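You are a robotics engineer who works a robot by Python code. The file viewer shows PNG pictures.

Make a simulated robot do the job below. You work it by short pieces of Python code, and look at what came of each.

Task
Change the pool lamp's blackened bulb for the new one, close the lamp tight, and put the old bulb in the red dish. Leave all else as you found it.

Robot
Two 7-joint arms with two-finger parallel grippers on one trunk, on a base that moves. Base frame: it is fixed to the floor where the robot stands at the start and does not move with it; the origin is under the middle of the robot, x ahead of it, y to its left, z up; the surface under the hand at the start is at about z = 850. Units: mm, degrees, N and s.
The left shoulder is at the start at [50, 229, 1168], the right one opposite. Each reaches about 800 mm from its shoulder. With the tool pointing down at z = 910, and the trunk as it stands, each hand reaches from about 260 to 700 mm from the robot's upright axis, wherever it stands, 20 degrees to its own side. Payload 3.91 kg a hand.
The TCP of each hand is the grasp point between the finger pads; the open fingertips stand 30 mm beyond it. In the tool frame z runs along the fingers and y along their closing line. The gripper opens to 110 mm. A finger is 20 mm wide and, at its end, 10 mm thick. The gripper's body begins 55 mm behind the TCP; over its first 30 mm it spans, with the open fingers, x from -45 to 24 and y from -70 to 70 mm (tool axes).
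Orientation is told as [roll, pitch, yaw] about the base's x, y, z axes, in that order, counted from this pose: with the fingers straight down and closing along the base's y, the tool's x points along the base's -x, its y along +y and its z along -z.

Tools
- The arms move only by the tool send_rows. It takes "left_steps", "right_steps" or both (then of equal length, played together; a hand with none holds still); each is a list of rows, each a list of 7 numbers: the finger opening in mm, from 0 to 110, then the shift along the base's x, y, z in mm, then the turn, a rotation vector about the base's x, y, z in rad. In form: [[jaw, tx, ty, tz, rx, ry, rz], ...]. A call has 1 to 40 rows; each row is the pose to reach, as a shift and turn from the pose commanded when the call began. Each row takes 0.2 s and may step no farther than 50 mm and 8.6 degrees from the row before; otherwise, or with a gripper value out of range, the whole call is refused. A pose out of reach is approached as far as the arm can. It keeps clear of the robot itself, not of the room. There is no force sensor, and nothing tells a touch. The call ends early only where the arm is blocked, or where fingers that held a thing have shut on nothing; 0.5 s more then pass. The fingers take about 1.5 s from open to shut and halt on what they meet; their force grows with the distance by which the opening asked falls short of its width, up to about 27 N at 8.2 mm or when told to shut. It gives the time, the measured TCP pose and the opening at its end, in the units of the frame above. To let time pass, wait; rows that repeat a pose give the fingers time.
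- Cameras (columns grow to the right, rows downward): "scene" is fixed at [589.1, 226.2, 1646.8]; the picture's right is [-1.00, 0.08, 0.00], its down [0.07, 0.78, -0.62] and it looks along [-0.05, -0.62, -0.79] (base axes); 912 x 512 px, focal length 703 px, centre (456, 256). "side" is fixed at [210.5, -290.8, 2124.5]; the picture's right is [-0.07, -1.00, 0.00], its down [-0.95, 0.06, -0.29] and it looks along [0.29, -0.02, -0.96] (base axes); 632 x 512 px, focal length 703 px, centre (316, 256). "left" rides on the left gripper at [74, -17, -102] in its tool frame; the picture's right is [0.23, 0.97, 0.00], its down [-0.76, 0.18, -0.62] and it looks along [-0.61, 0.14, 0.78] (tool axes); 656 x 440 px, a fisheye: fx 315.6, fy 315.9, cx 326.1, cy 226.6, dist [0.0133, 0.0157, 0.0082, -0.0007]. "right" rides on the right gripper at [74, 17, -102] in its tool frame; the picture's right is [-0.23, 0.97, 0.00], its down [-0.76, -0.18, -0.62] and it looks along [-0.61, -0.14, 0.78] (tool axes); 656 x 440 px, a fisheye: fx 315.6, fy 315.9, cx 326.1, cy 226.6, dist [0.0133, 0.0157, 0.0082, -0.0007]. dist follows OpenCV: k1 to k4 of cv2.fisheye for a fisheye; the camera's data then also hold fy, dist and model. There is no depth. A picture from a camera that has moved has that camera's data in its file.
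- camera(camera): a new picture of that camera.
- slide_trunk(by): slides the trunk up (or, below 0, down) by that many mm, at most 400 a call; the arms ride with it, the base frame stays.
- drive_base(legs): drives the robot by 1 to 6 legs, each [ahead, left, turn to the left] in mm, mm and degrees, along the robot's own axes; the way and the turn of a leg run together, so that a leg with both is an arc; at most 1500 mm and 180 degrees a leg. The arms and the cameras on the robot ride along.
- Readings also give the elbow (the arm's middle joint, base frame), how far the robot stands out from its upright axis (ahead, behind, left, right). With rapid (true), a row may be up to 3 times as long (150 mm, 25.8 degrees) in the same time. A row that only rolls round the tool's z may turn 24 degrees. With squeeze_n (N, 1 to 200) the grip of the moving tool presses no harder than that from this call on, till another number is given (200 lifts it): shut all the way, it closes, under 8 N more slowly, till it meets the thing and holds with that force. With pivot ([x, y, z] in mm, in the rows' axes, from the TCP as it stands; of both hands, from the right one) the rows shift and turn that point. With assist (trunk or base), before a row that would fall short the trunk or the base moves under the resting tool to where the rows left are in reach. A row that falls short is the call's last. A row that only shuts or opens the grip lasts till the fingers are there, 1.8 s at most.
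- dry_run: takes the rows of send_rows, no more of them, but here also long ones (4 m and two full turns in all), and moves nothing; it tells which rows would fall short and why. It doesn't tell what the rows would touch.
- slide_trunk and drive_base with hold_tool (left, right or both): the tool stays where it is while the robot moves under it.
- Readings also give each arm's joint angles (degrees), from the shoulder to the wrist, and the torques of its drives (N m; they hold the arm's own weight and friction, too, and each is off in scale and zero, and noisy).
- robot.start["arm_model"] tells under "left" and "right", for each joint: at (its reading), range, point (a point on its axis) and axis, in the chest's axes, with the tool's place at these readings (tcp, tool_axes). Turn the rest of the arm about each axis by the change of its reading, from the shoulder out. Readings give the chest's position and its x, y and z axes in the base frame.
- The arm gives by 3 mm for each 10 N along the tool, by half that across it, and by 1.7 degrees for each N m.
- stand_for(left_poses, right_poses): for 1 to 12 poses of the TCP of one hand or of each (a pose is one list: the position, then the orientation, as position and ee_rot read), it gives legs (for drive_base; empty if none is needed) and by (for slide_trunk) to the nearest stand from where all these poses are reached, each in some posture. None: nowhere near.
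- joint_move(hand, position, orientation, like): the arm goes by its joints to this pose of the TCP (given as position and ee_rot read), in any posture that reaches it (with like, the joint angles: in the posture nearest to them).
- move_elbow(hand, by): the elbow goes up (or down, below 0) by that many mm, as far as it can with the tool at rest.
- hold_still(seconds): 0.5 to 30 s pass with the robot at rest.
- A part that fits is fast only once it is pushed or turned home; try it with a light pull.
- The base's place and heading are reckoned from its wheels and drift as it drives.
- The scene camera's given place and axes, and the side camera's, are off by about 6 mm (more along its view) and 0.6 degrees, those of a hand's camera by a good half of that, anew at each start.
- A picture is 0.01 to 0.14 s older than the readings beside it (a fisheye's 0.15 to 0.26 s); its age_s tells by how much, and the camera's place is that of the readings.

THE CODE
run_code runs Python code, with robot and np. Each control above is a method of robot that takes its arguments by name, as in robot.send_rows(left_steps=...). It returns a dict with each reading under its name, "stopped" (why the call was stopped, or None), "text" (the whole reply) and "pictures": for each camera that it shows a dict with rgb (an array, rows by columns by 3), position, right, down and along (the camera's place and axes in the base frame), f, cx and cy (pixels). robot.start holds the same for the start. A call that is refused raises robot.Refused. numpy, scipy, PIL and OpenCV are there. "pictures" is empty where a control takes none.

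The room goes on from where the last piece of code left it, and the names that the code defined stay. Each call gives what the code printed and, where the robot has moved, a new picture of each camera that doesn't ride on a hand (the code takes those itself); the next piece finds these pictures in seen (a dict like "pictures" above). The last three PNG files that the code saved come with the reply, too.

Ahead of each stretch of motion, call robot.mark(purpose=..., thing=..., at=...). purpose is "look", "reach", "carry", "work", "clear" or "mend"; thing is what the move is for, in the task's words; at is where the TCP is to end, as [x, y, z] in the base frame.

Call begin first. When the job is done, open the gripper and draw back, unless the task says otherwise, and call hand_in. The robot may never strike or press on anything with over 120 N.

Request:
begin()

```text
The code runs in /workdir/runs/start0.
time: 0.0
left_position: [417.2, -11.9, 1107.8]
left_ee_rot: [0.0, 0.0, -0.1]
left_gripper_width: 110.1
left_joint angles: [113.2, 12.7, -94.7, 90.9, -67.4, 90.3, -102.6]
left_joint torques: [13.08, 1.03, 5.96, -2.13, -0.01, -0.02, -0.1]
left_elbow: [334.6, 277.8, 1290.8]
right_position: [274.4, -375.0, 1120.8]
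right_ee_rot: [0.0, 0.0, 0.0]
right_gripper_width: 110.0
right_joint angles: [42.7, 95.2, -12.9, 128.0, -67.4, 110.5, -140.3]
right_joint torques: [4.43, 6.32, 6.61, -0.94, -0.09, 0.01, 0.13]
right_elbow: [48.2, -540.1, 1196.6]
trunk travel left (down, up): [-388.0, 115.0]
robot x, y, heading: [0.2, -2.1, 0.0]
stands out: [461.0, 295.0, 333.0, 603.0]
chest position: [0.1, 0.8, 1167.8]
chest axes: [[1.0, 0.0, 0.0], [0.0, 1.0, 0.0], [0.0, 0.0, 1.0]]
at 0 s; pictures: scene, side
```

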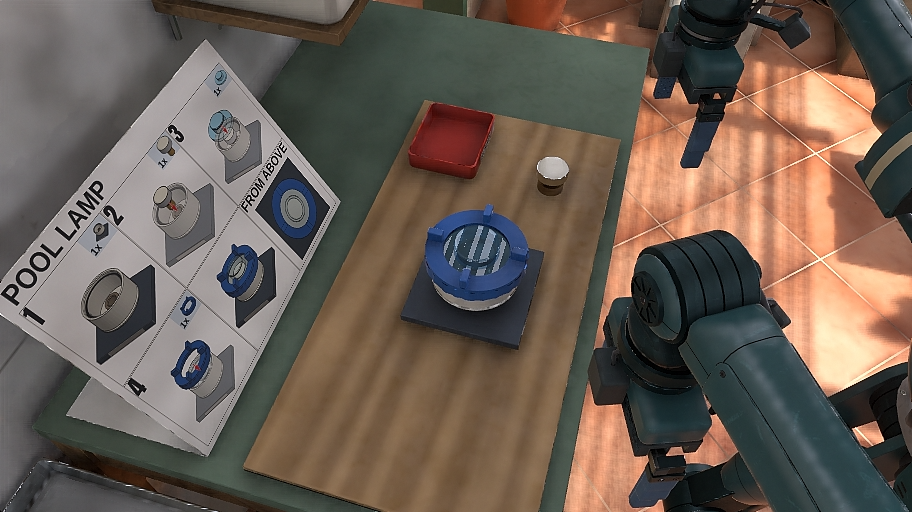

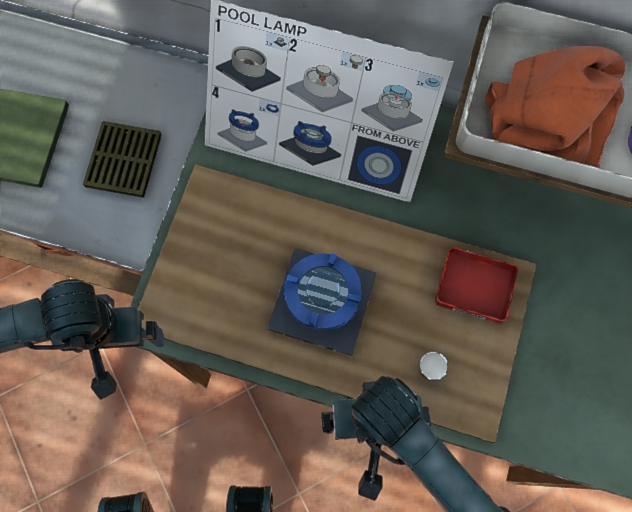

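```python
from PIL import Image
import cv2, json
print(robot.start.keys())
print(robot.start['text'])
print(json.dumps(robot.start['arm_model'],default=str))
P=robot.start['pictures']
for k,v in P.items(): print(k,{a:b for a,b in v.items() if a!='rgb'})
def crop(rgb,box,s,name):
    im=Image.fromarray(rgb).crop(box); im=im.resize((int(im.width*s),int(im.height*s)),Image.LANCZOS); im.save(name)
crop(P['scene']['rgb'],(0,30,350,470),3,'a.png')
crop(P['side']['rgb'],(195,0,465,210),5,'b.png')
crop(P['scene']['rgb'],(380,90,620,360),4.5,'c.png')
```

```text
dict_keys(['stopped', 'text', 'time', 'left_position', 'left_ee_rot', 'left_gripper_width', 'left_joint angles', 'left_joint torques', 'left_elbow', 'right_position', 'right_ee_rot', 'right_gripper_width', 'right_joint angles', 'right_joint torques', 'right_elbow', 'trunk travel left (down, up)', 'robot x, y, heading', 'stands out', 'chest position', 'chest axes', 'pictures', 'arm_model'])
time: 0.0
left_position: [417.2, -11.9, 1107.8]
left_ee_rot: [0.0, 0.0, -0.1]
left_gripper_width: 110.1
left_joint angles: [113.2, 12.7, -94.7, 90.9, -67.4, 90.3, -102.6]
left_joint torques: [13.08, 1.03, 5.96, -2.13, -0.01, -0.02, -0.1]
left_elbow: [334.6, 277.8, 1290.8]
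right_position: [274.4, -375.0, 1120.8]
right_ee_rot: [0.0, 0.0, 0.0]
right_gripper_width: 110.0
right_joint angles: [42.7, 95.2, -12.9, 128.0, -67.4, 110.5, -140.3]
right_joint torques: [4.43, 6.32, 6.61, -0.94, -0.09, 0.01, 0.13]
right_elbow: [48.2, -540.1, 1196.6]
trunk travel left (down, up): [-388.0, 115.0]
robot x, y, heading: [0.2, -2.1, 0.0]
stands out: [461.0, 295.0, 333.0, 603.0]
chest position: [0.1, 0.8, 1167.8]
chest axes: [[1.0, 0.0, 0.0], [0.0, 1.0, 0.0], [0.0, 0.0, 1.0]]
{"left": {"at": [113.19, 12.68, -94.69, 90.91, -67.4, 90.28, -102.64], "range": [[-66.0, 170.0], [-23.0, 147.0], [-147.0, 147.0], [2.0, 144.0], [-164.0, 164.0], [-115.0, 115.0], [-172.0, 172.0]], "point": [[50.0, 164.6, 0.0], [50.0, 229.0, 0.0], [133.4, 249.4, 35.7], [332.7, 277.6, 119.3], [371.7, 188.0, 127.4], [416.4, -11.0, 128.4], [416.4, -11.0, 73.4]], "axis": [[0.0, -1.0, 0.0], [-0.3937, 0.0, 0.9192], [-0.8968, -0.2196, -0.3841], [0.3759, 0.0798, -0.9232], [-0.2191, 0.9757, -0.0049], [0.9757, 0.2191, -0.0001], [0.0001, 0.0001, 1.0]], "slides": [false, false, false, false, false, false, false], "tcp": [416.4, -11.0, -61.6], "tool_axes": [[-1.0, -0.0002, 0.0001], [-0.0002, 1.0, -0.0001], [-0.0001, -0.0001, -1.0]]}, "right": {"at": [42.67, 95.24, -12.87, 128.04, -67.4, 110.53, -140.33], "range": [[-66.0, 170.0], [-23.0, 147.0], [-147.0, 147.0], [2.0, 144.0], [-164.0, 164.0], [-115.0, 115.0], [-172.0, 172.0]], "point": [[50.0, -164.6, 0.0], [50.0, -229.0, 0.0], [44.2, -321.6, 6.2], [48.2, -538.1, 30.8], [127.1, -496.7, 71.6], [274.2, -374.7, 143.1], [274.2, -374.7, 88.1]], "axis": [[0.0, -1.0, 0.0], [-0.7353, 0.0, -0.6778], [-0.0619, -0.9958, 0.0671], [-0.4942, 0.089, 0.8648], [0.721, 0.5977, 0.3505], [-0.6383, 0.7698, 0.0003], [-0.0003, 0.0001, -1.0]], "slides": [false, false, false, false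, false, false, false], "tcp": [274.1, -374.7, -46.9], "tool_axes": [[-1.0, 0.0002, 0.0003], [0.0002, 1.0, 0.0001], [-0.0003, 0.0001, -1.0]]}}
scene {'position': array([ 589.1,  226.2, 1646.8]), 'right': array([-0.9964,  0.0843,  0.    ]), 'down': array([ 0.0662,  0.7834, -0.618 ]), 'along': array([-0.0521, -0.6158, -0.7862]), 'f': 703.4, 'cx': 456.0, 'cy': 256.0, 'age_s': 0.048}
right {'position': array([ 200.1, -357.4, 1223.6]), 'right': array([0.2279, 0.9737, 0.0013]), 'down': array([ 0.7614, -0.179 ,  0.6231]), 'along': array([ 0.607 , -0.1411, -0.7821]), 'f': 315.6, 'cx': 326.1, 'cy': 226.6, 'fy': 315.9, 'dist': array([ 0.0133,  0.0157,  0.0082, -0.0007]), 'model': 'fisheye', 'age_s': 0.183}
left {'position': array([ 343.2,  -27.9, 1208.8]), 'right': array([-2.280e-01,  9.737e-01, -6.000e-04]), 'down': array([0.7611, 0.1786, 0.6235]), 'along': array([ 0.6072,  0.1418, -0.7819]), 'f': 315.6, 'cx': 326.1, 'cy': 226.6, 'fy': 315.9, 'dist': array([ 0.0133,  0.0157,  0.0082, -0.0007]), 'model': 'fisheye', 'age_s': 0.249}
side {'position': array([ 210.5, -290.8, 2124.5]), 'right': array([-0.0659, -0.9978,  0.    ]), 'down': array([-0.9536,  0.0629, -0.2946]), 'along': array([ 0.2939, -0.0194, -0.9556]), 'f': 703.4, 'cx': 316.0, 'cy': 256.0, 'age_s': 0.036}
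at 0 s; pictures: a.png, b.png, c.png
```

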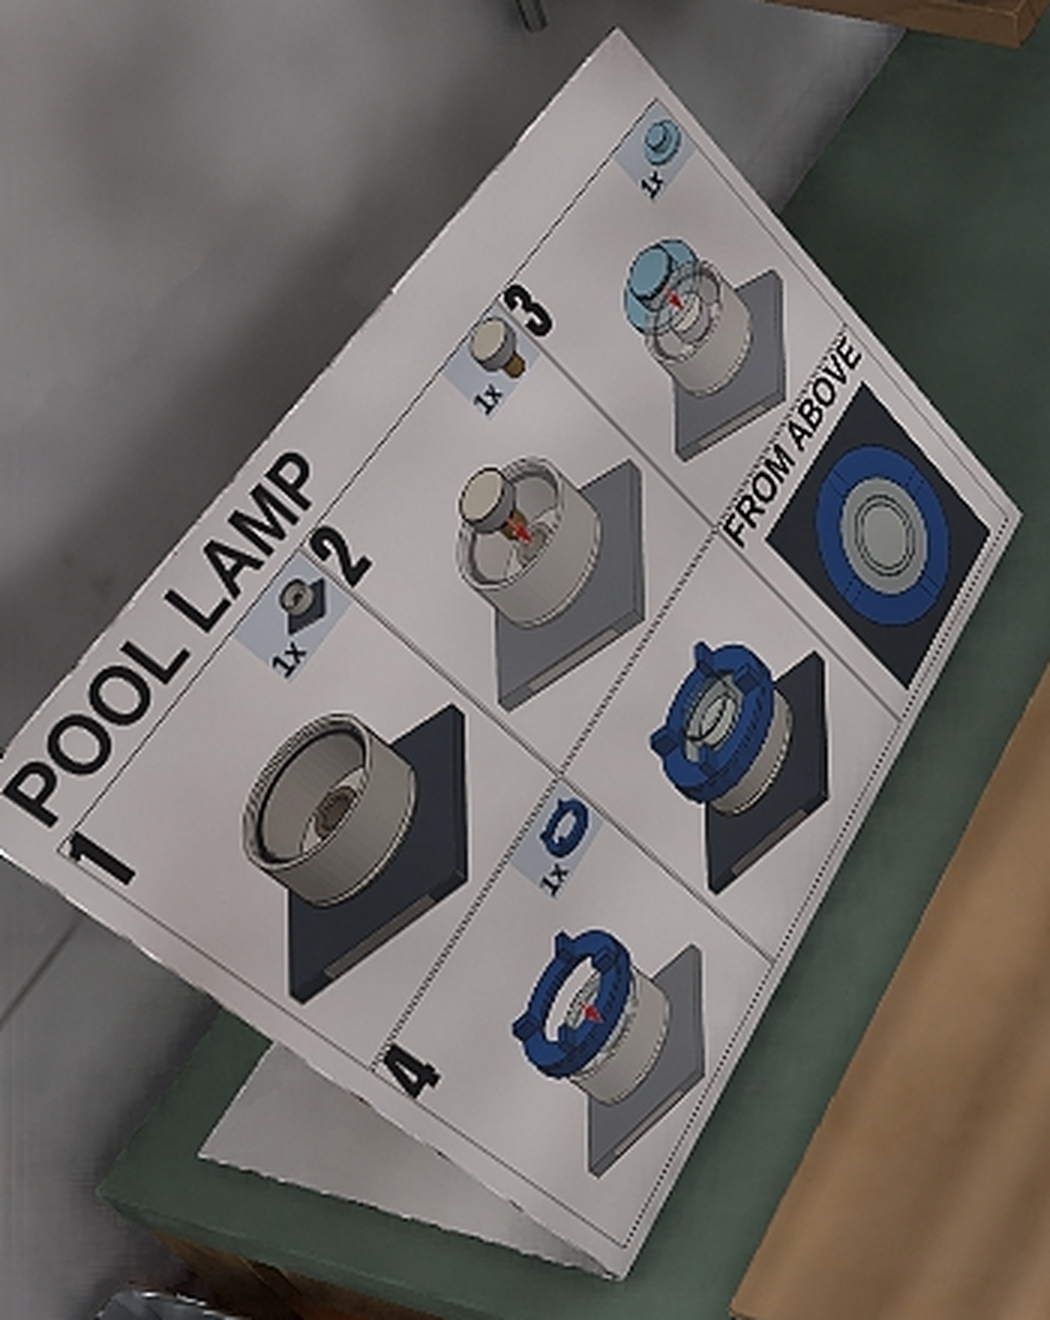

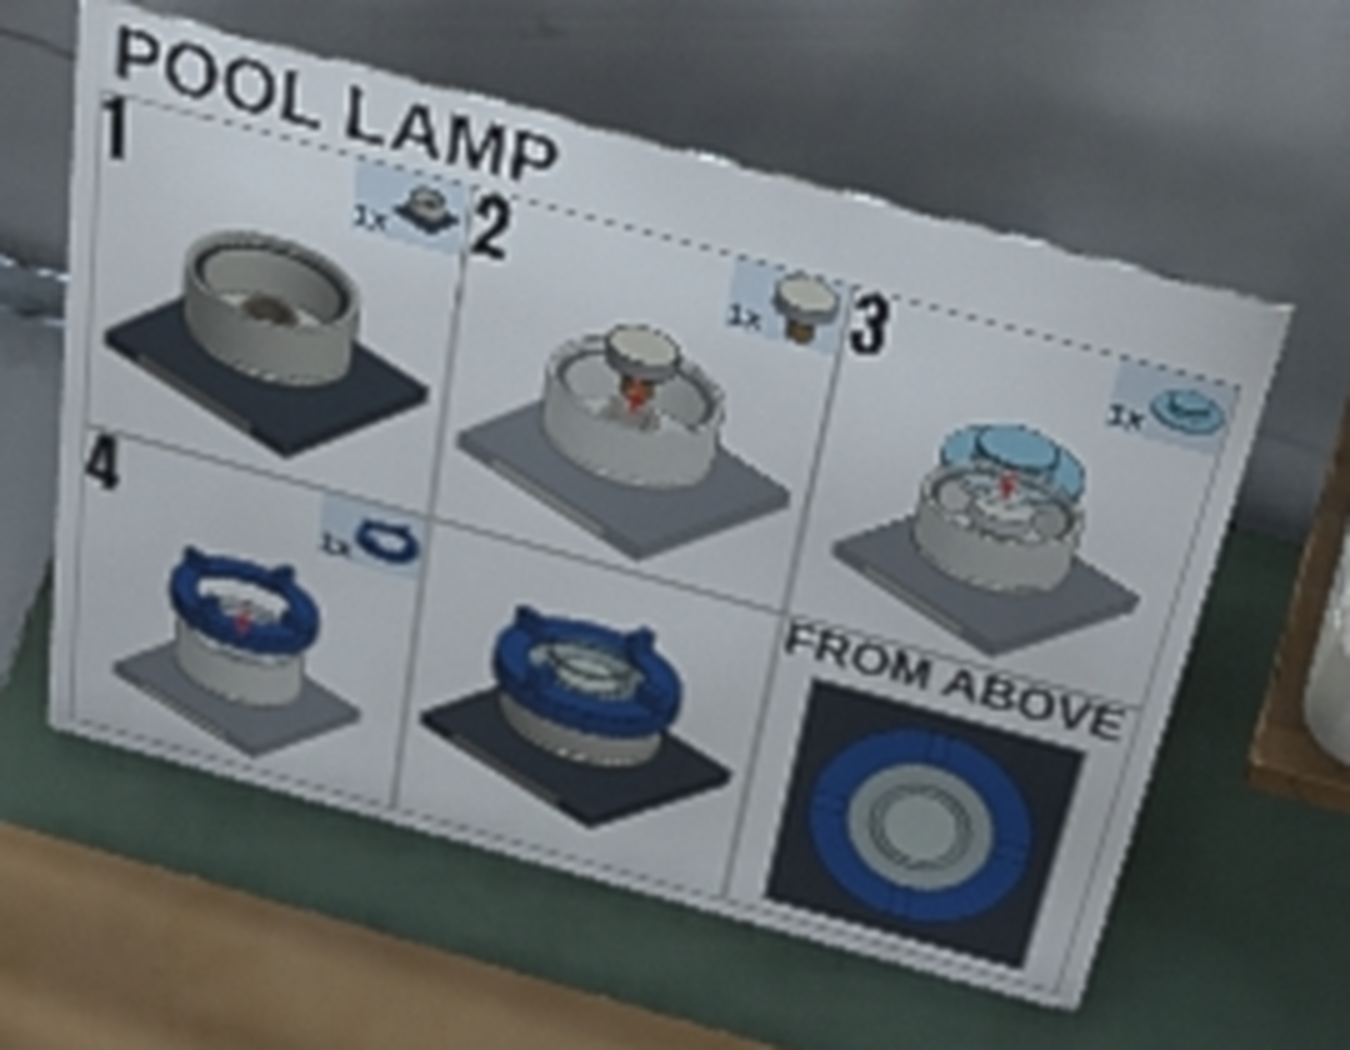

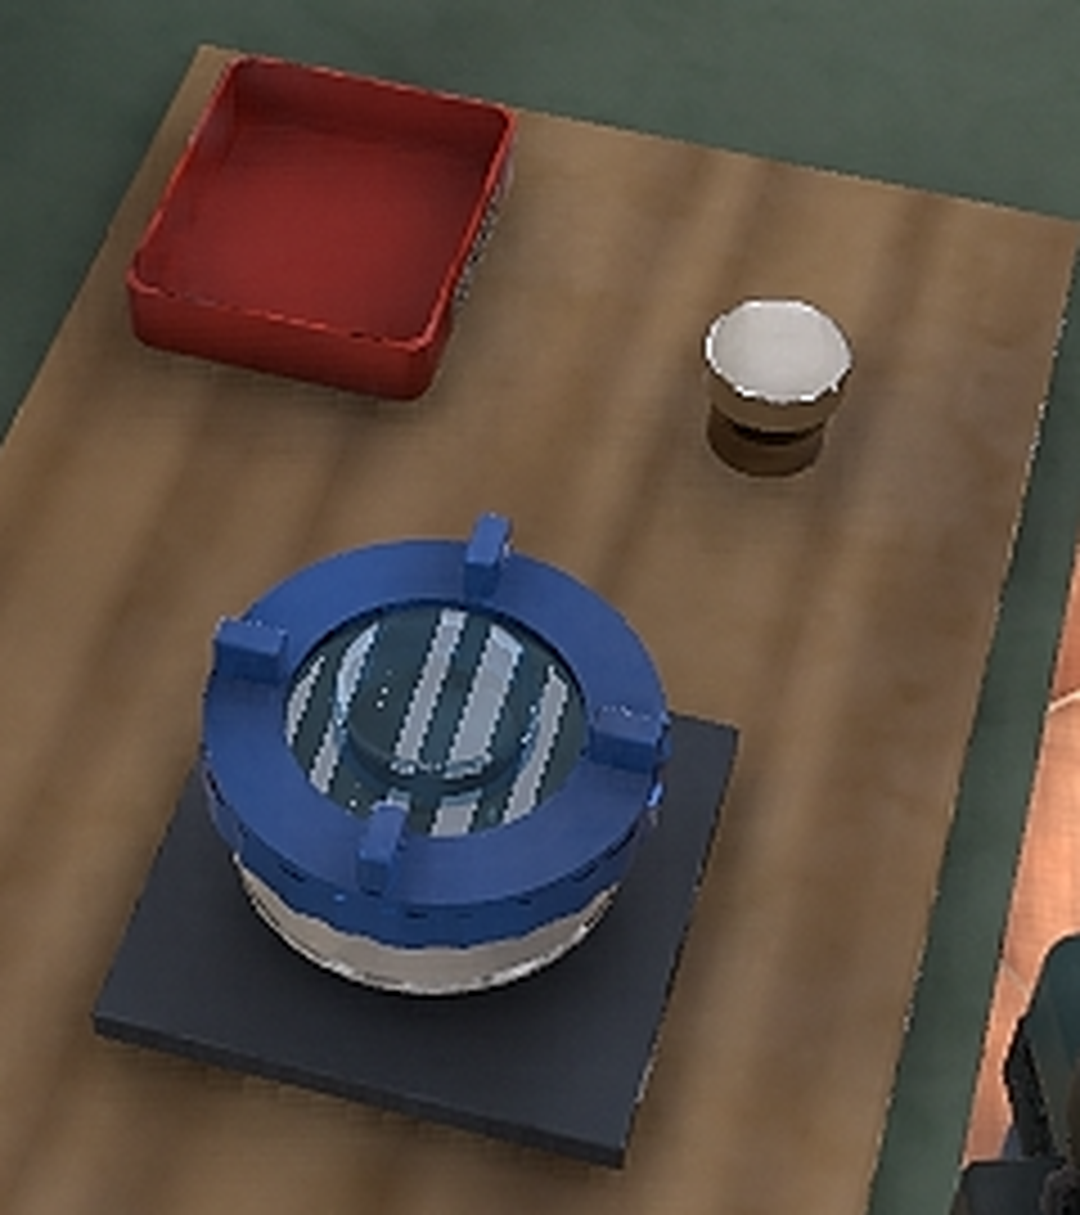

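```python
crop(P['left']['rgb'],(0,0,656,440),2,'a.png')
crop(P['right']['rgb'],(0,0,656,440),2,'b.png')
crop(P['side']['rgb'],(255,230,535,400),5,'c.png')
```

```text
at 0 s; pictures: a.png, b.png, c.png
```

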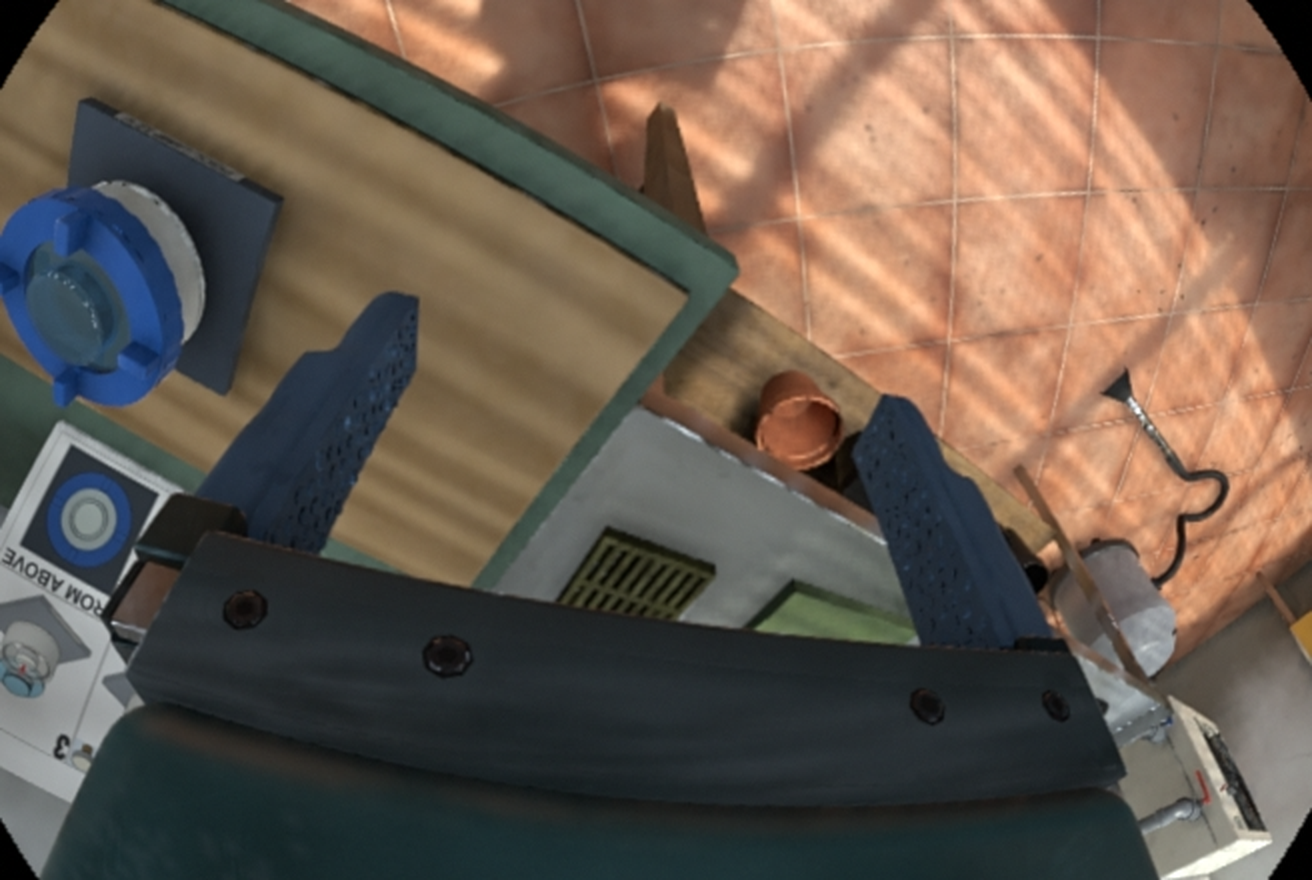

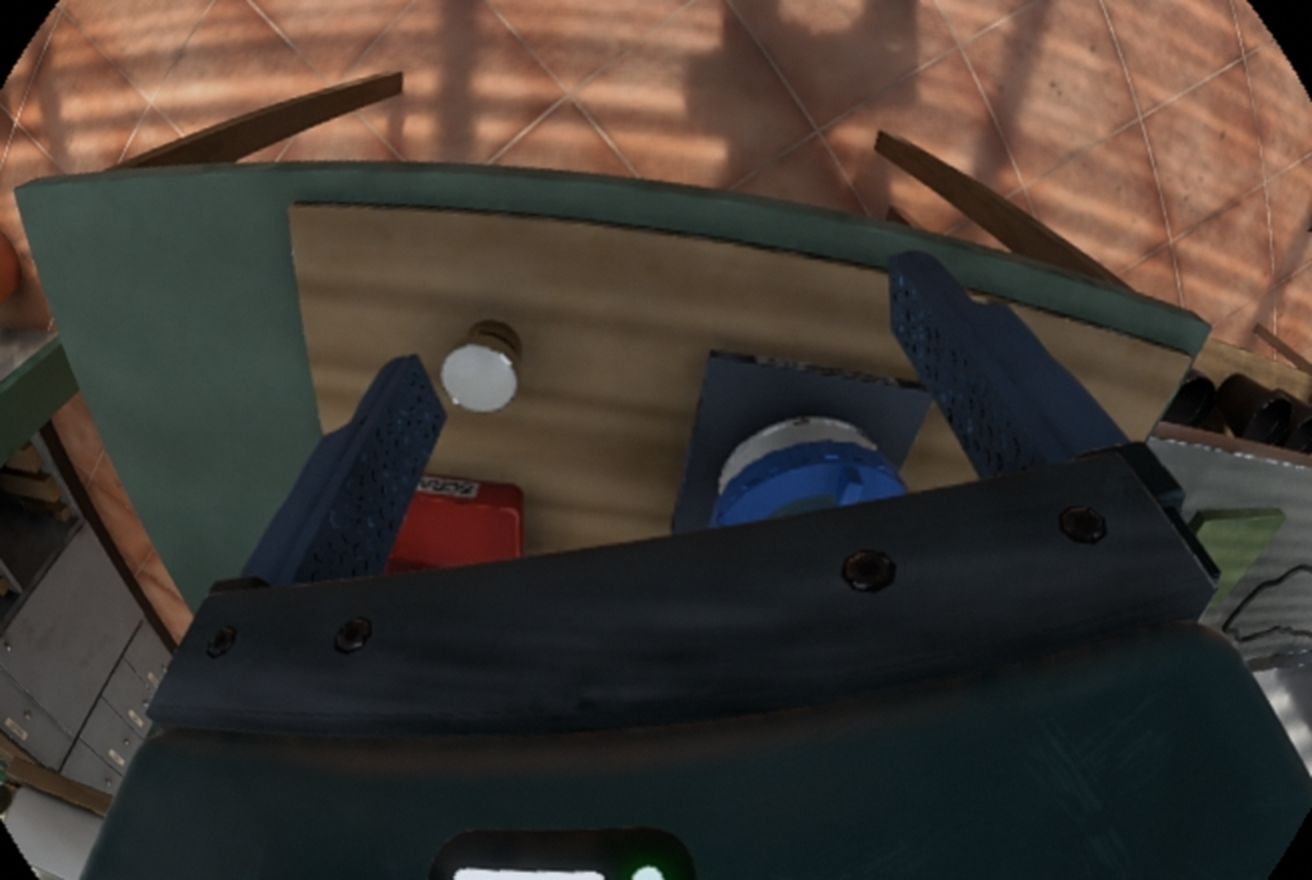

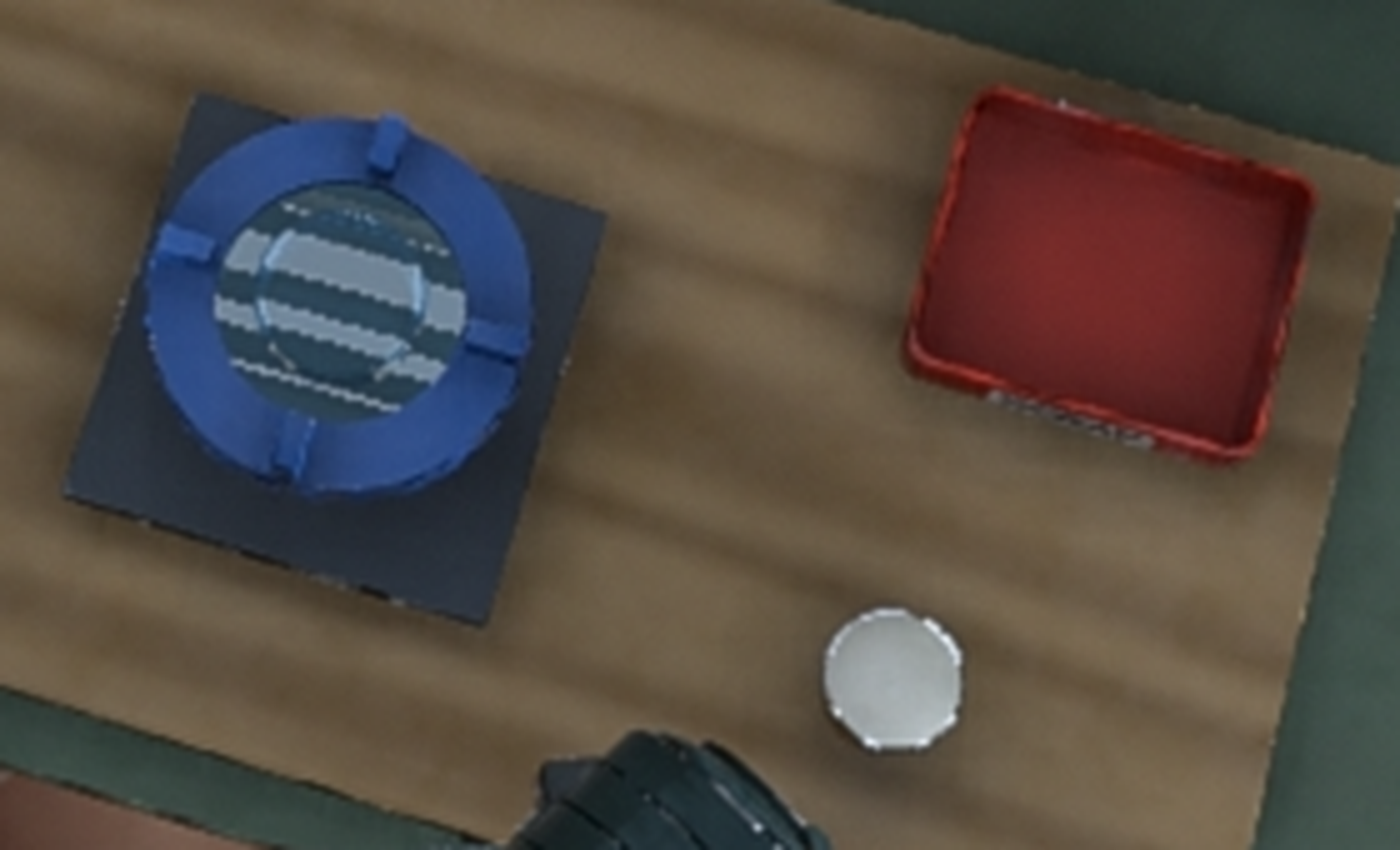

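```python
from scipy.spatial.transform import Rotation as Rot
from scipy.optimize import least_squares
from PIL import ImageDraw
def axes(c):
    R=np.array([c['right'],c['down'],c['along']],float)
    U,_,Vt=np.linalg.svd(R); return U@Vt
def proj(c,X):
    X=np.atleast_2d(np.array(X,float)); q=(X-np.array(c['position']))@axes(c).T
    if c.get('model')=='fisheye':
        r=np.hypot(q[:,0],q[:,1]); th=np.arctan2(r,q[:,2]); k=c['dist']
        td=th*(1+k[0]*th**2+k[1]*th**4+k[2]*th**6+k[3]*th**8)
        s=td/np.maximum(r,1e-9)
        return np.c_[c['cx']+c['f']*q[:,0]*s,c['cy']+c['fy']*q[:,1]*s]
    return np.c_[c['cx']+c['f']*q[:,0]/q[:,2],c['cy']+c['f']*q[:,1]/q[:,2]]
def ray(c,uv):
    u,v=uv
    if c.get('model')=='fisheye':
        a=(u-c['cx'])/c['f']; b=(v-c['cy'])/c['fy']; td=np.hypot(a,b); th=td; k=c['dist']
        for _ in range(20):
            th-= (th*(1+k[0]*th**2+k[1]*th**4+k[2]*th**6+k[3]*th**8)-td)/(1+3*k[0]*th**2+5*k[1]*th**4+7*k[2]*th**6+9*k[3]*th**8)
        d=np.array([a/td*np.sin(th),b/td*np.sin(th),np.cos(th)])
    else:
        d=np.array([(u-c['cx'])/c['f'],(v-c['cy'])/c['f'],1]); d/=np.linalg.norm(d)
    return np.array(c['position'],float),axes(c).T@d
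def onz(c,uv,z):
    o,d=ray(c,uv); return o+d*(z-o[2])/d[2]
def tri(obs):
    A=np.zeros((3,3));b=np.zeros(3);rs=[ray(c,uv) for c,uv in obs]
    for o,d in rs:
        M=np.eye(3)-np.outer(d,d);A+=M;b+=M@o
    X=np.linalg.solve(A,b)
    return X,[round(float(np.linalg.norm(np.cross(X-o,d))),1) for o,d in rs]
def view(c,box,s,name,pts=None,lines=None,grid=10,gain=1.0,gamma=1.0):
    rgb=c['rgb']
    if gain!=1 or gamma!=1: rgb=np.clip(255*(rgb/255.*gain)**gamma,0,255).astype(np.uint8)
    im=Image.fromarray(rgb).crop(box); im=im.resize((int(im.width*s),int(im.height*s)),Image.BICUBIC)
    d=ImageDraw.Draw(im)
    T=lambda p:((p[0]-box[0])*s,(p[1]-box[1])*s)
    if grid:
        for x in range((box[0]//grid+1)*grid,box[2],grid):
            d.line([T((x,box[1])),(T((x,0))[0],8)],fill='yellow'); d.text((T((x,0))[0]-8,9),str(x),fill='yellow')
        for y in range((box[1]//grid+1)*grid,box[3],grid):
            d.line([T((box[0],y)),(8,T((0,y))[1])],fill='yellow'); d.text((10,T((0,y))[1]-5),str(y),fill='yellow')
    cols=['red','lime','yellow','magenta','cyan','orange','white']
    for i,L in enumerate(lines or []):
        d.line([T(p) for p in proj(c,L)],fill=cols[i%7],width=1)
    if pts is not None:
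        for p in proj(c,pts):
            x,y=T(p); d.line([(x-4,y),(x+4,y)],fill='red'); d.line([(x,y-4),(x,y+4)],fill='red')
    im.save(name)
def circ(cx,cy,z,r,n=90):
    a=np.linspace(0,2*np.pi,n); return np.c_[cx+r*np.cos(a),cy+r*np.sin(a),np.full(n,z)]
np.set_printoptions(precision=1,suppress=True)
S=lambda x,y:(380+x/4.5,90+y/4.5); D=lambda x,y:(255+x/5,230+y/5); H=lambda x,y:(x/2,y/2)
sc,sd,lc,rc=P['scene'],P['side'],P['left'],P['right']
print('plate FL',tri([(sc,S(95,1015)),(sd,D(197,93)),(lc,H(224,393))]))
print('plate NL',tri([(sc,S(622,1150)),(sd,D(63,493)),(lc,H(278,203)),(rc,H(930,392))]))
print('plate NR',tri([(sc,S(738,730)),(sd,D(487,625)),(lc,H(79,103)),(rc,H(710,357))]))
print('bulb top',tri([(sc,S(778,351)),(sd,D(893,679)),(rc,H(479,378))]))
print('lug far',tri([(sc,S(250,637)),(sd,D(388,143))]))
print('lug left',tri([(sc,S(381,835)),(sd,D(187,242)),(lc,H(130,364))]))
print('lug near',tri([(sc,S(628,722)),(sd,D(293,447)),(lc,H(64,238))]))
print('lug right',tri([(sc,S(488,540)),(sd,D(498,337))]))
view(sc,(400,190,560,360),7,'a.png')
view(sd,(262,240,382,360),9,'b.png')
view(lc,(0,40,160,215),6,'c.png')
```

```text
plate FL (array([ 613.6, -278.8,  882. ]), [4.3, 4.2, 0.6])
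plate NL (array([ 466.8, -221.8,  876.6]), [6.8, 3.4, 2.5, 5.8])
plate NR (array([ 409.4, -370.2,  876.4]), [6.2, 3.6, 4.8, 7.1])
bulb top (array([ 376.1, -510.3,  895.9]), [6.9, 3.2, 4.3])
lug far (array([ 563.2, -343.9,  968.6]), [3.8, 3.8])
lug left (array([ 532.5, -273.1,  970.1]), [4.0, 4.2, 1.6])
lug near (array([ 461.1, -304.8,  968.6]), [4.7, 5.7, 1.1])
lug right (array([ 492.6, -376.2,  966.8]), [3.7, 3.7])
at 0 s; pictures: a.png, b.png, c.png
```

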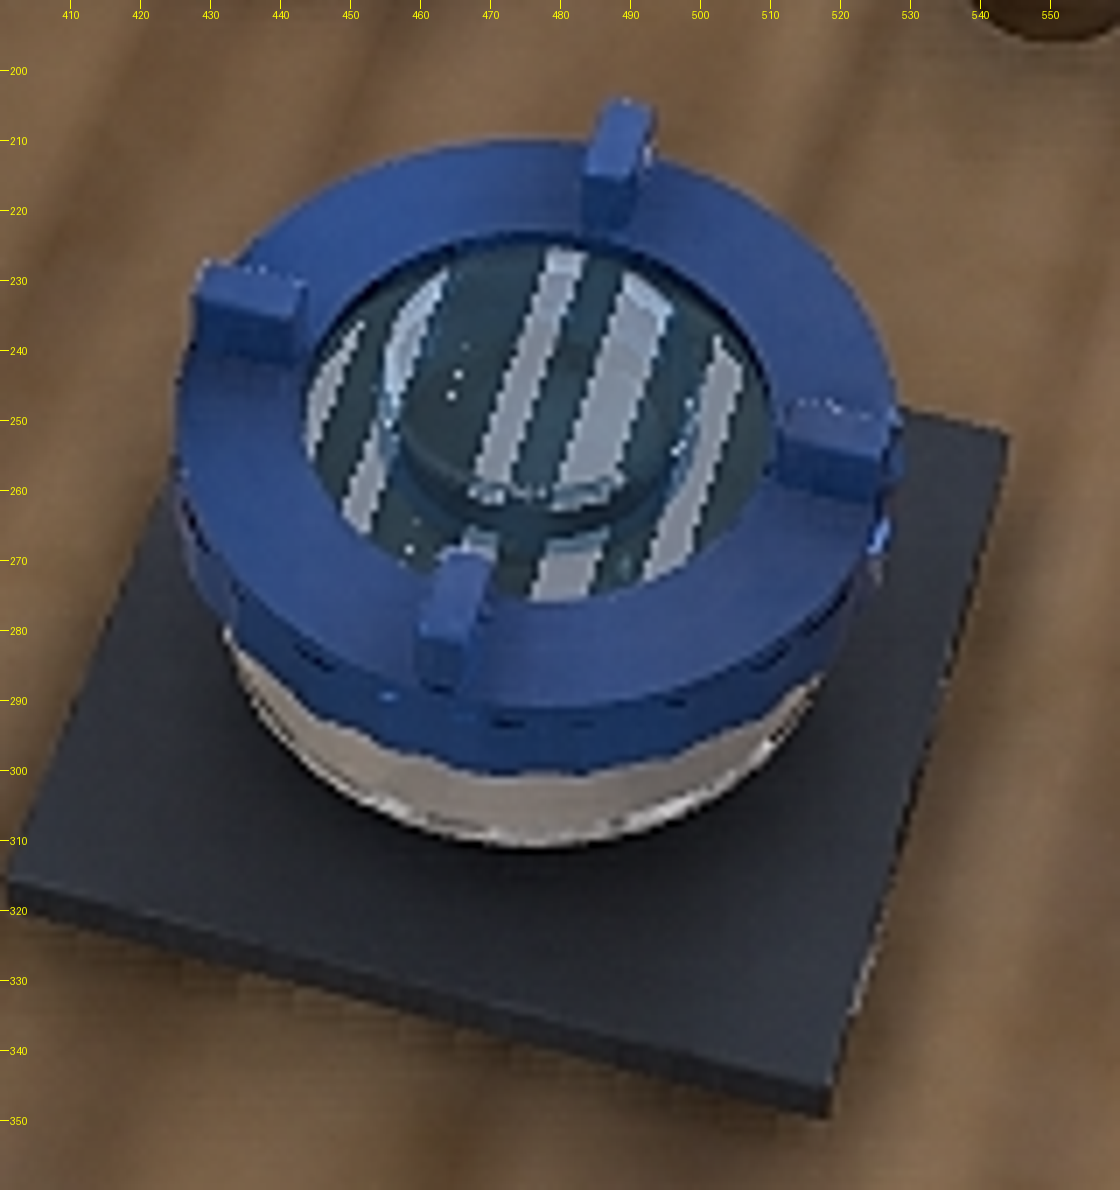

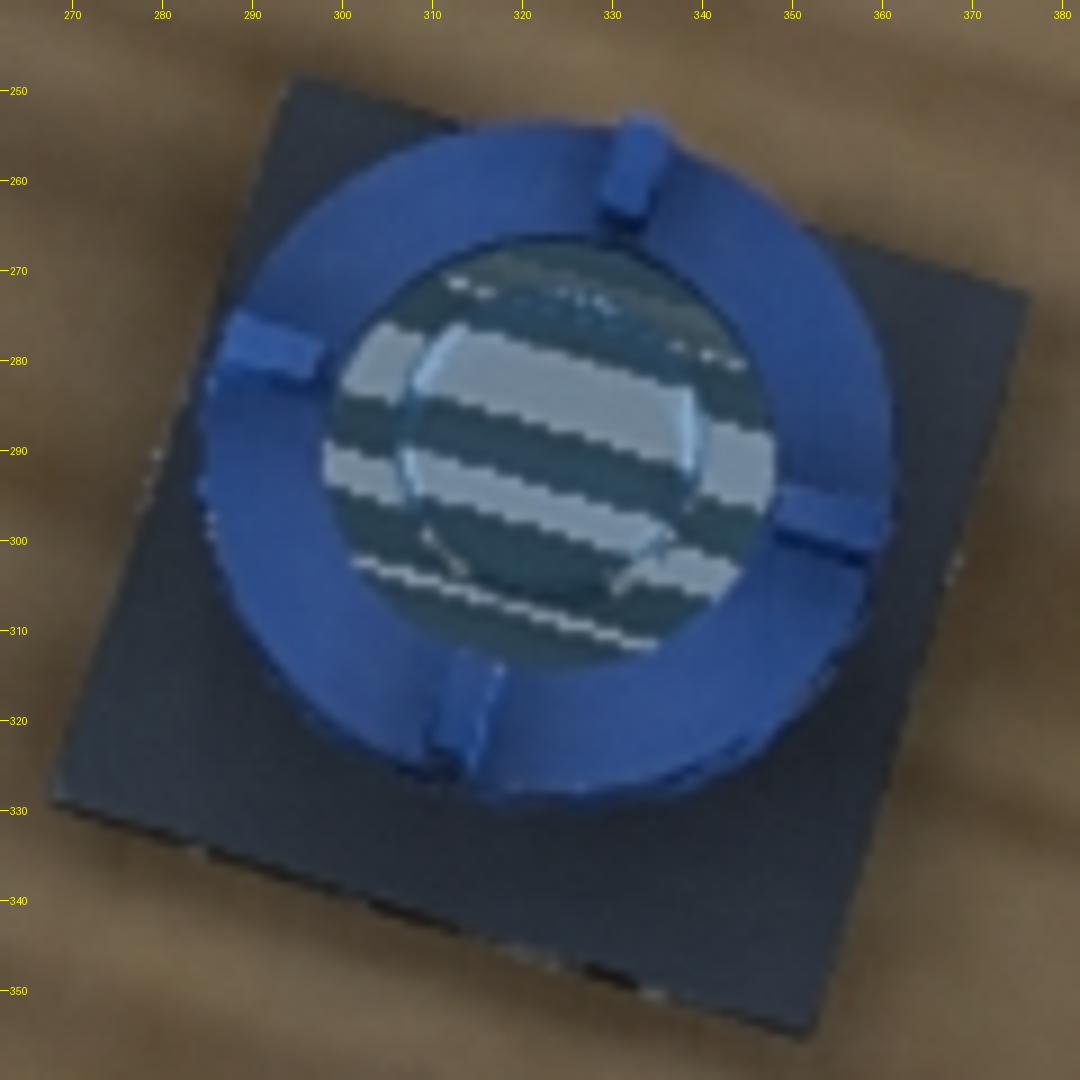

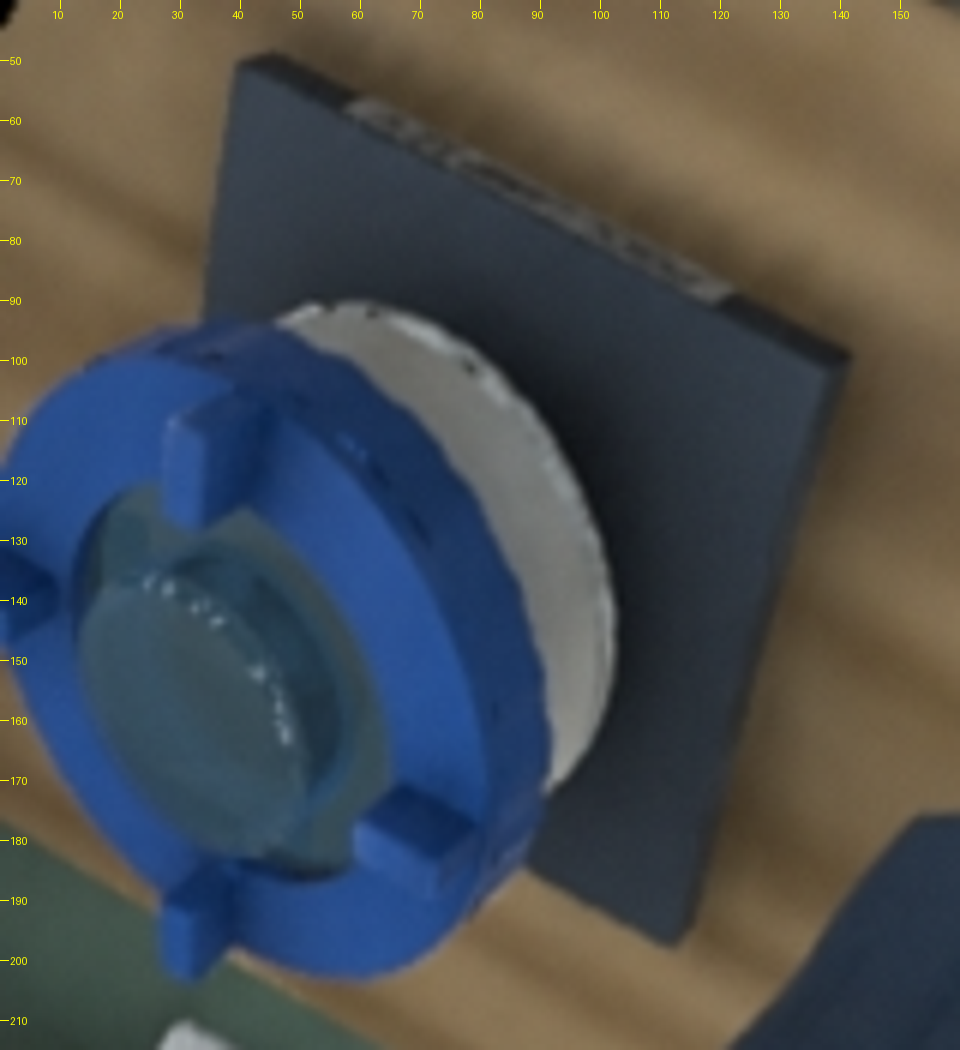

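```python
# rectify the sheet from the scene camera
src=np.float32([[-18,301],[206,40],[341,202],[208,456]]); W,Hh=1500,1060
M=cv2.getPerspectiveTransform(src,np.float32([[0,0],[W,0],[W,Hh],[0,Hh]]))
ims=[robot.camera(camera='scene') for _ in range(6)]
print(ims[0].keys(), ims[0]['text'])
avg=np.mean([i['pictures']['scene']['rgb'] for i in ims],0).astype(np.uint8)
Image.fromarray(cv2.warpPerspective(np.clip(avg*1.4,0,255).astype(np.uint8),M,(W,Hh),flags=cv2.INTER_CUBIC)).save('a.png')
view(rc,(190,140,480,290),5,'b.png',gain=1.7)
view(sc,(520,140,590,210),12,'c.png',gain=1.3)
```

```text
dict_keys(['stopped', 'text', 'taken', 'pictures']) taken
at 0 s; pictures: a.png, b.png, c.png
```

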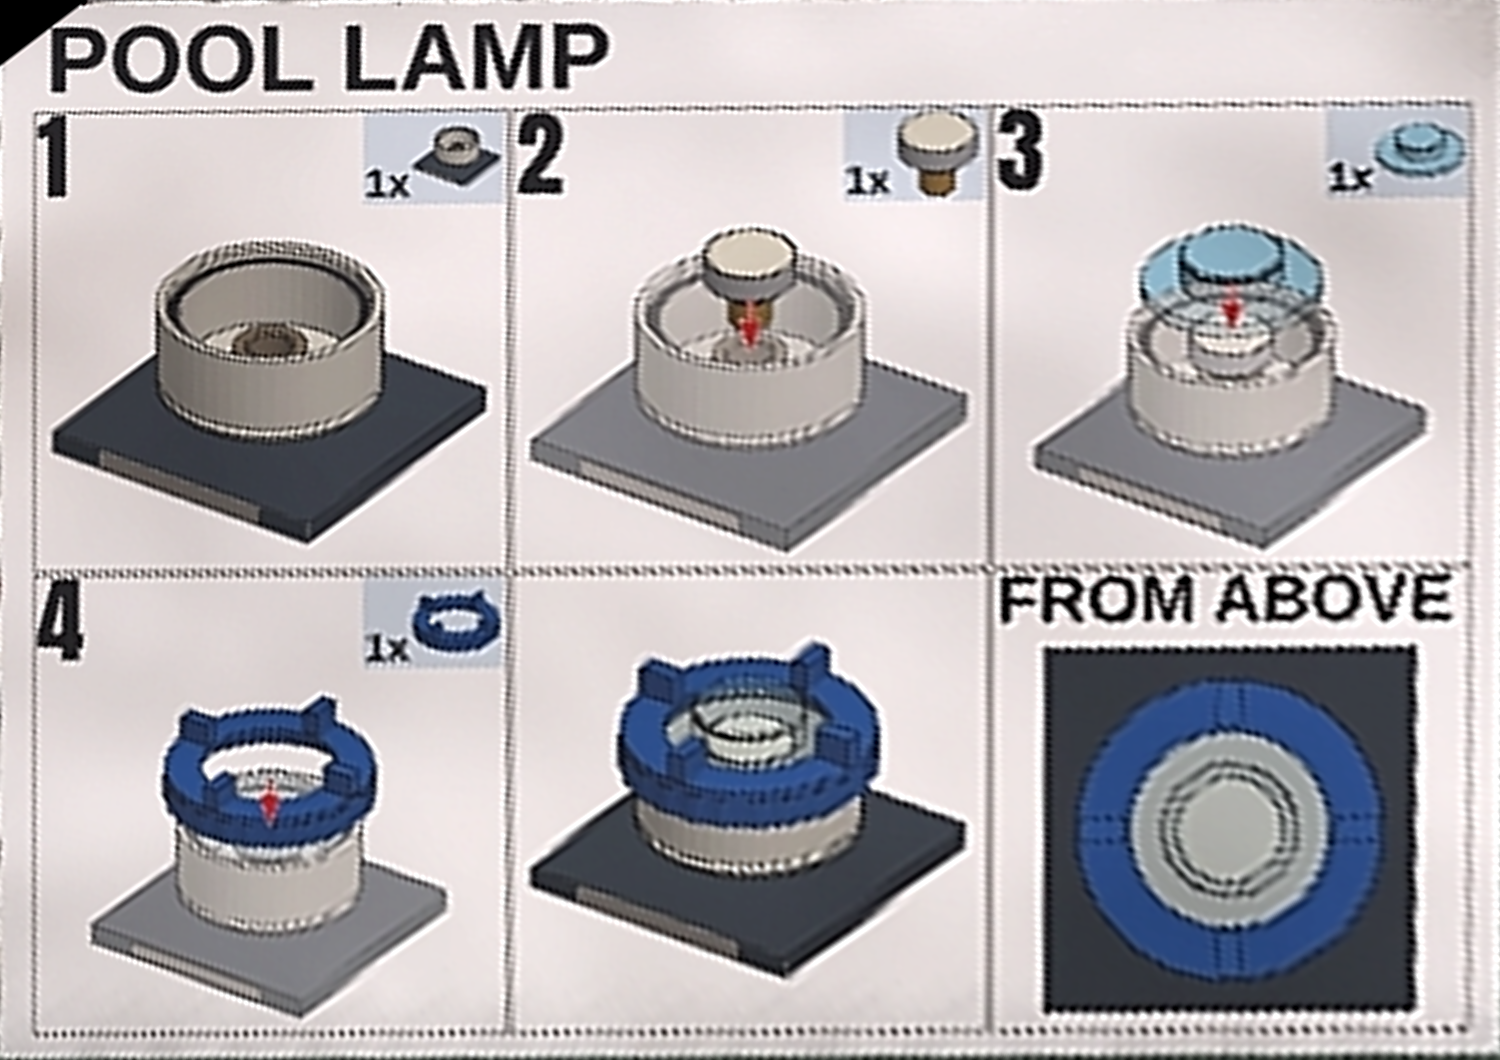

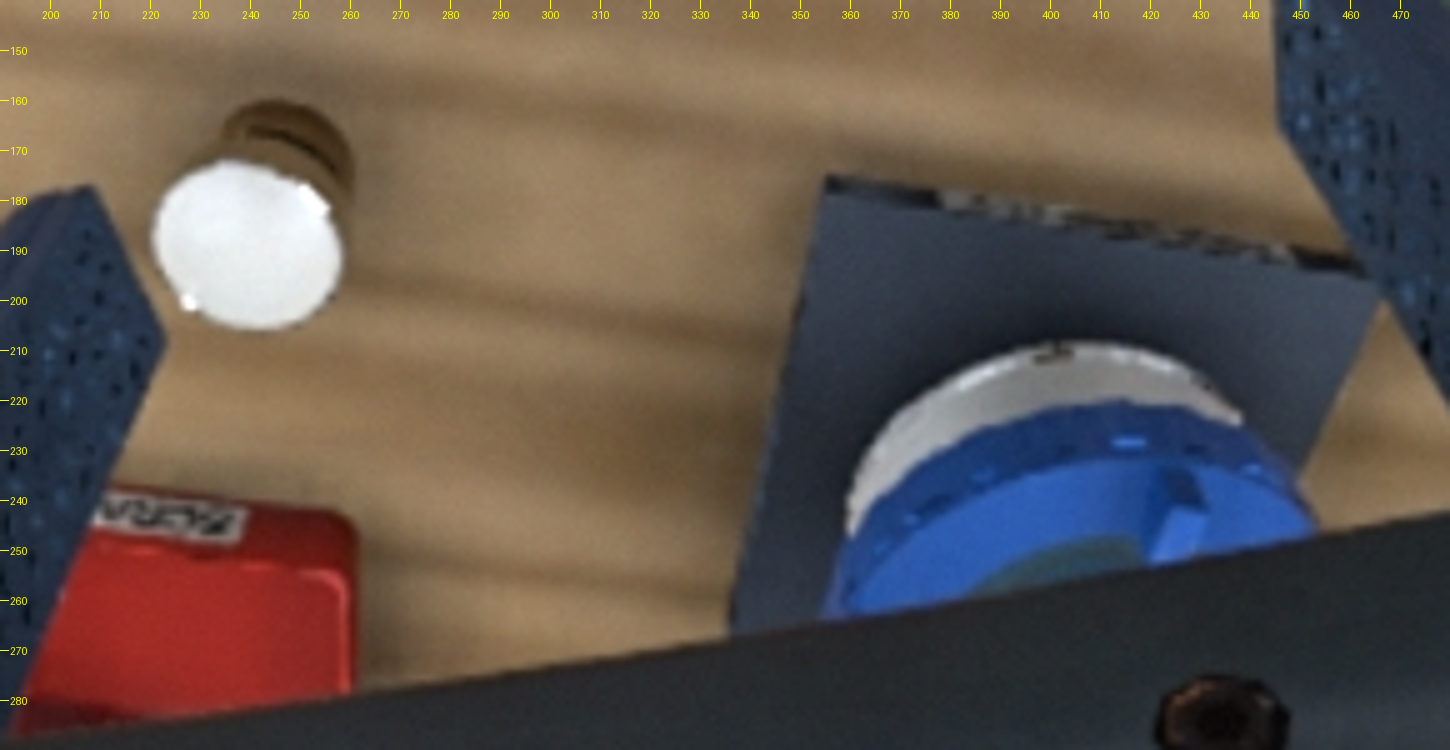

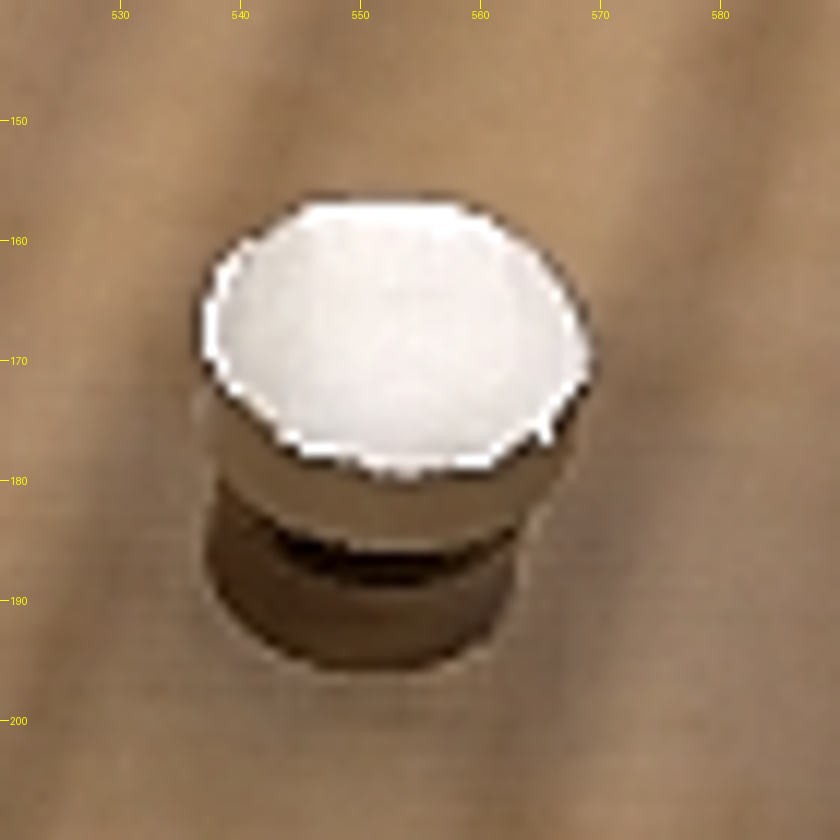

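```python
R0=np.diag([-1.,1,-1])
def Rtool(rpy): return Rot.from_euler('xyz',rpy,degrees=True).as_matrix()@R0
def u(a): return np.array([np.cos(np.radians(a)),np.sin(np.radians(a)),0])
cmd={'p':np.array([274.4,-375.0,1120.8]),'yaw':0.,'jaw':110.}
def mkrows(poses):
    return [[float(j),*map(float,np.array(p)-cmd['p']),0.,0.,float(np.radians(y-cmd['yaw']))] for p,y,j in poses]
C=np.array([512,-324,0.])
for a0 in (69,-21,-111):
    y0=a0-180
    poses=[(cmd['p']+(C+55*u(a0)+[0,0,1060]-cmd['p'])*t,y0*t,40) for t in np.linspace(0,1,11)[1:]]
    poses+=[(C+55*u(a)+[0,0,985],a-180,40) for a in np.arange(a0,230,15)]
    r=robot.dry_run(right_steps=mkrows(poses)); print(a0,len(poses),r['text'])
```

```text
69 21 right hand would fall short: row 21 (row 21: joint 7 at its end (1 is at the shoulder); short by 13.0 mm and 13.0 degrees; another posture of the arm reaches the last pose; with assist the robot looks for a place from which the rows are in reach)
-21 27 right hand would fall short: row 27 (row 27: joint 7 at its end (1 is at the shoulder); short by 13.0 mm and 13.0 degrees; another posture of the arm reaches the last pose; with assist the robot looks for a place from which the rows are in reach)
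-111 33 right hand would fall short: row 33 (row 33: joint 7 at its end (1 is at the shoulder); short by 13.0 mm and 13.0 degrees; another posture of the arm reaches the last pose; with assist the robot looks for a place from which the rows are in reach)
at 0 s; pictures: scene, side
```

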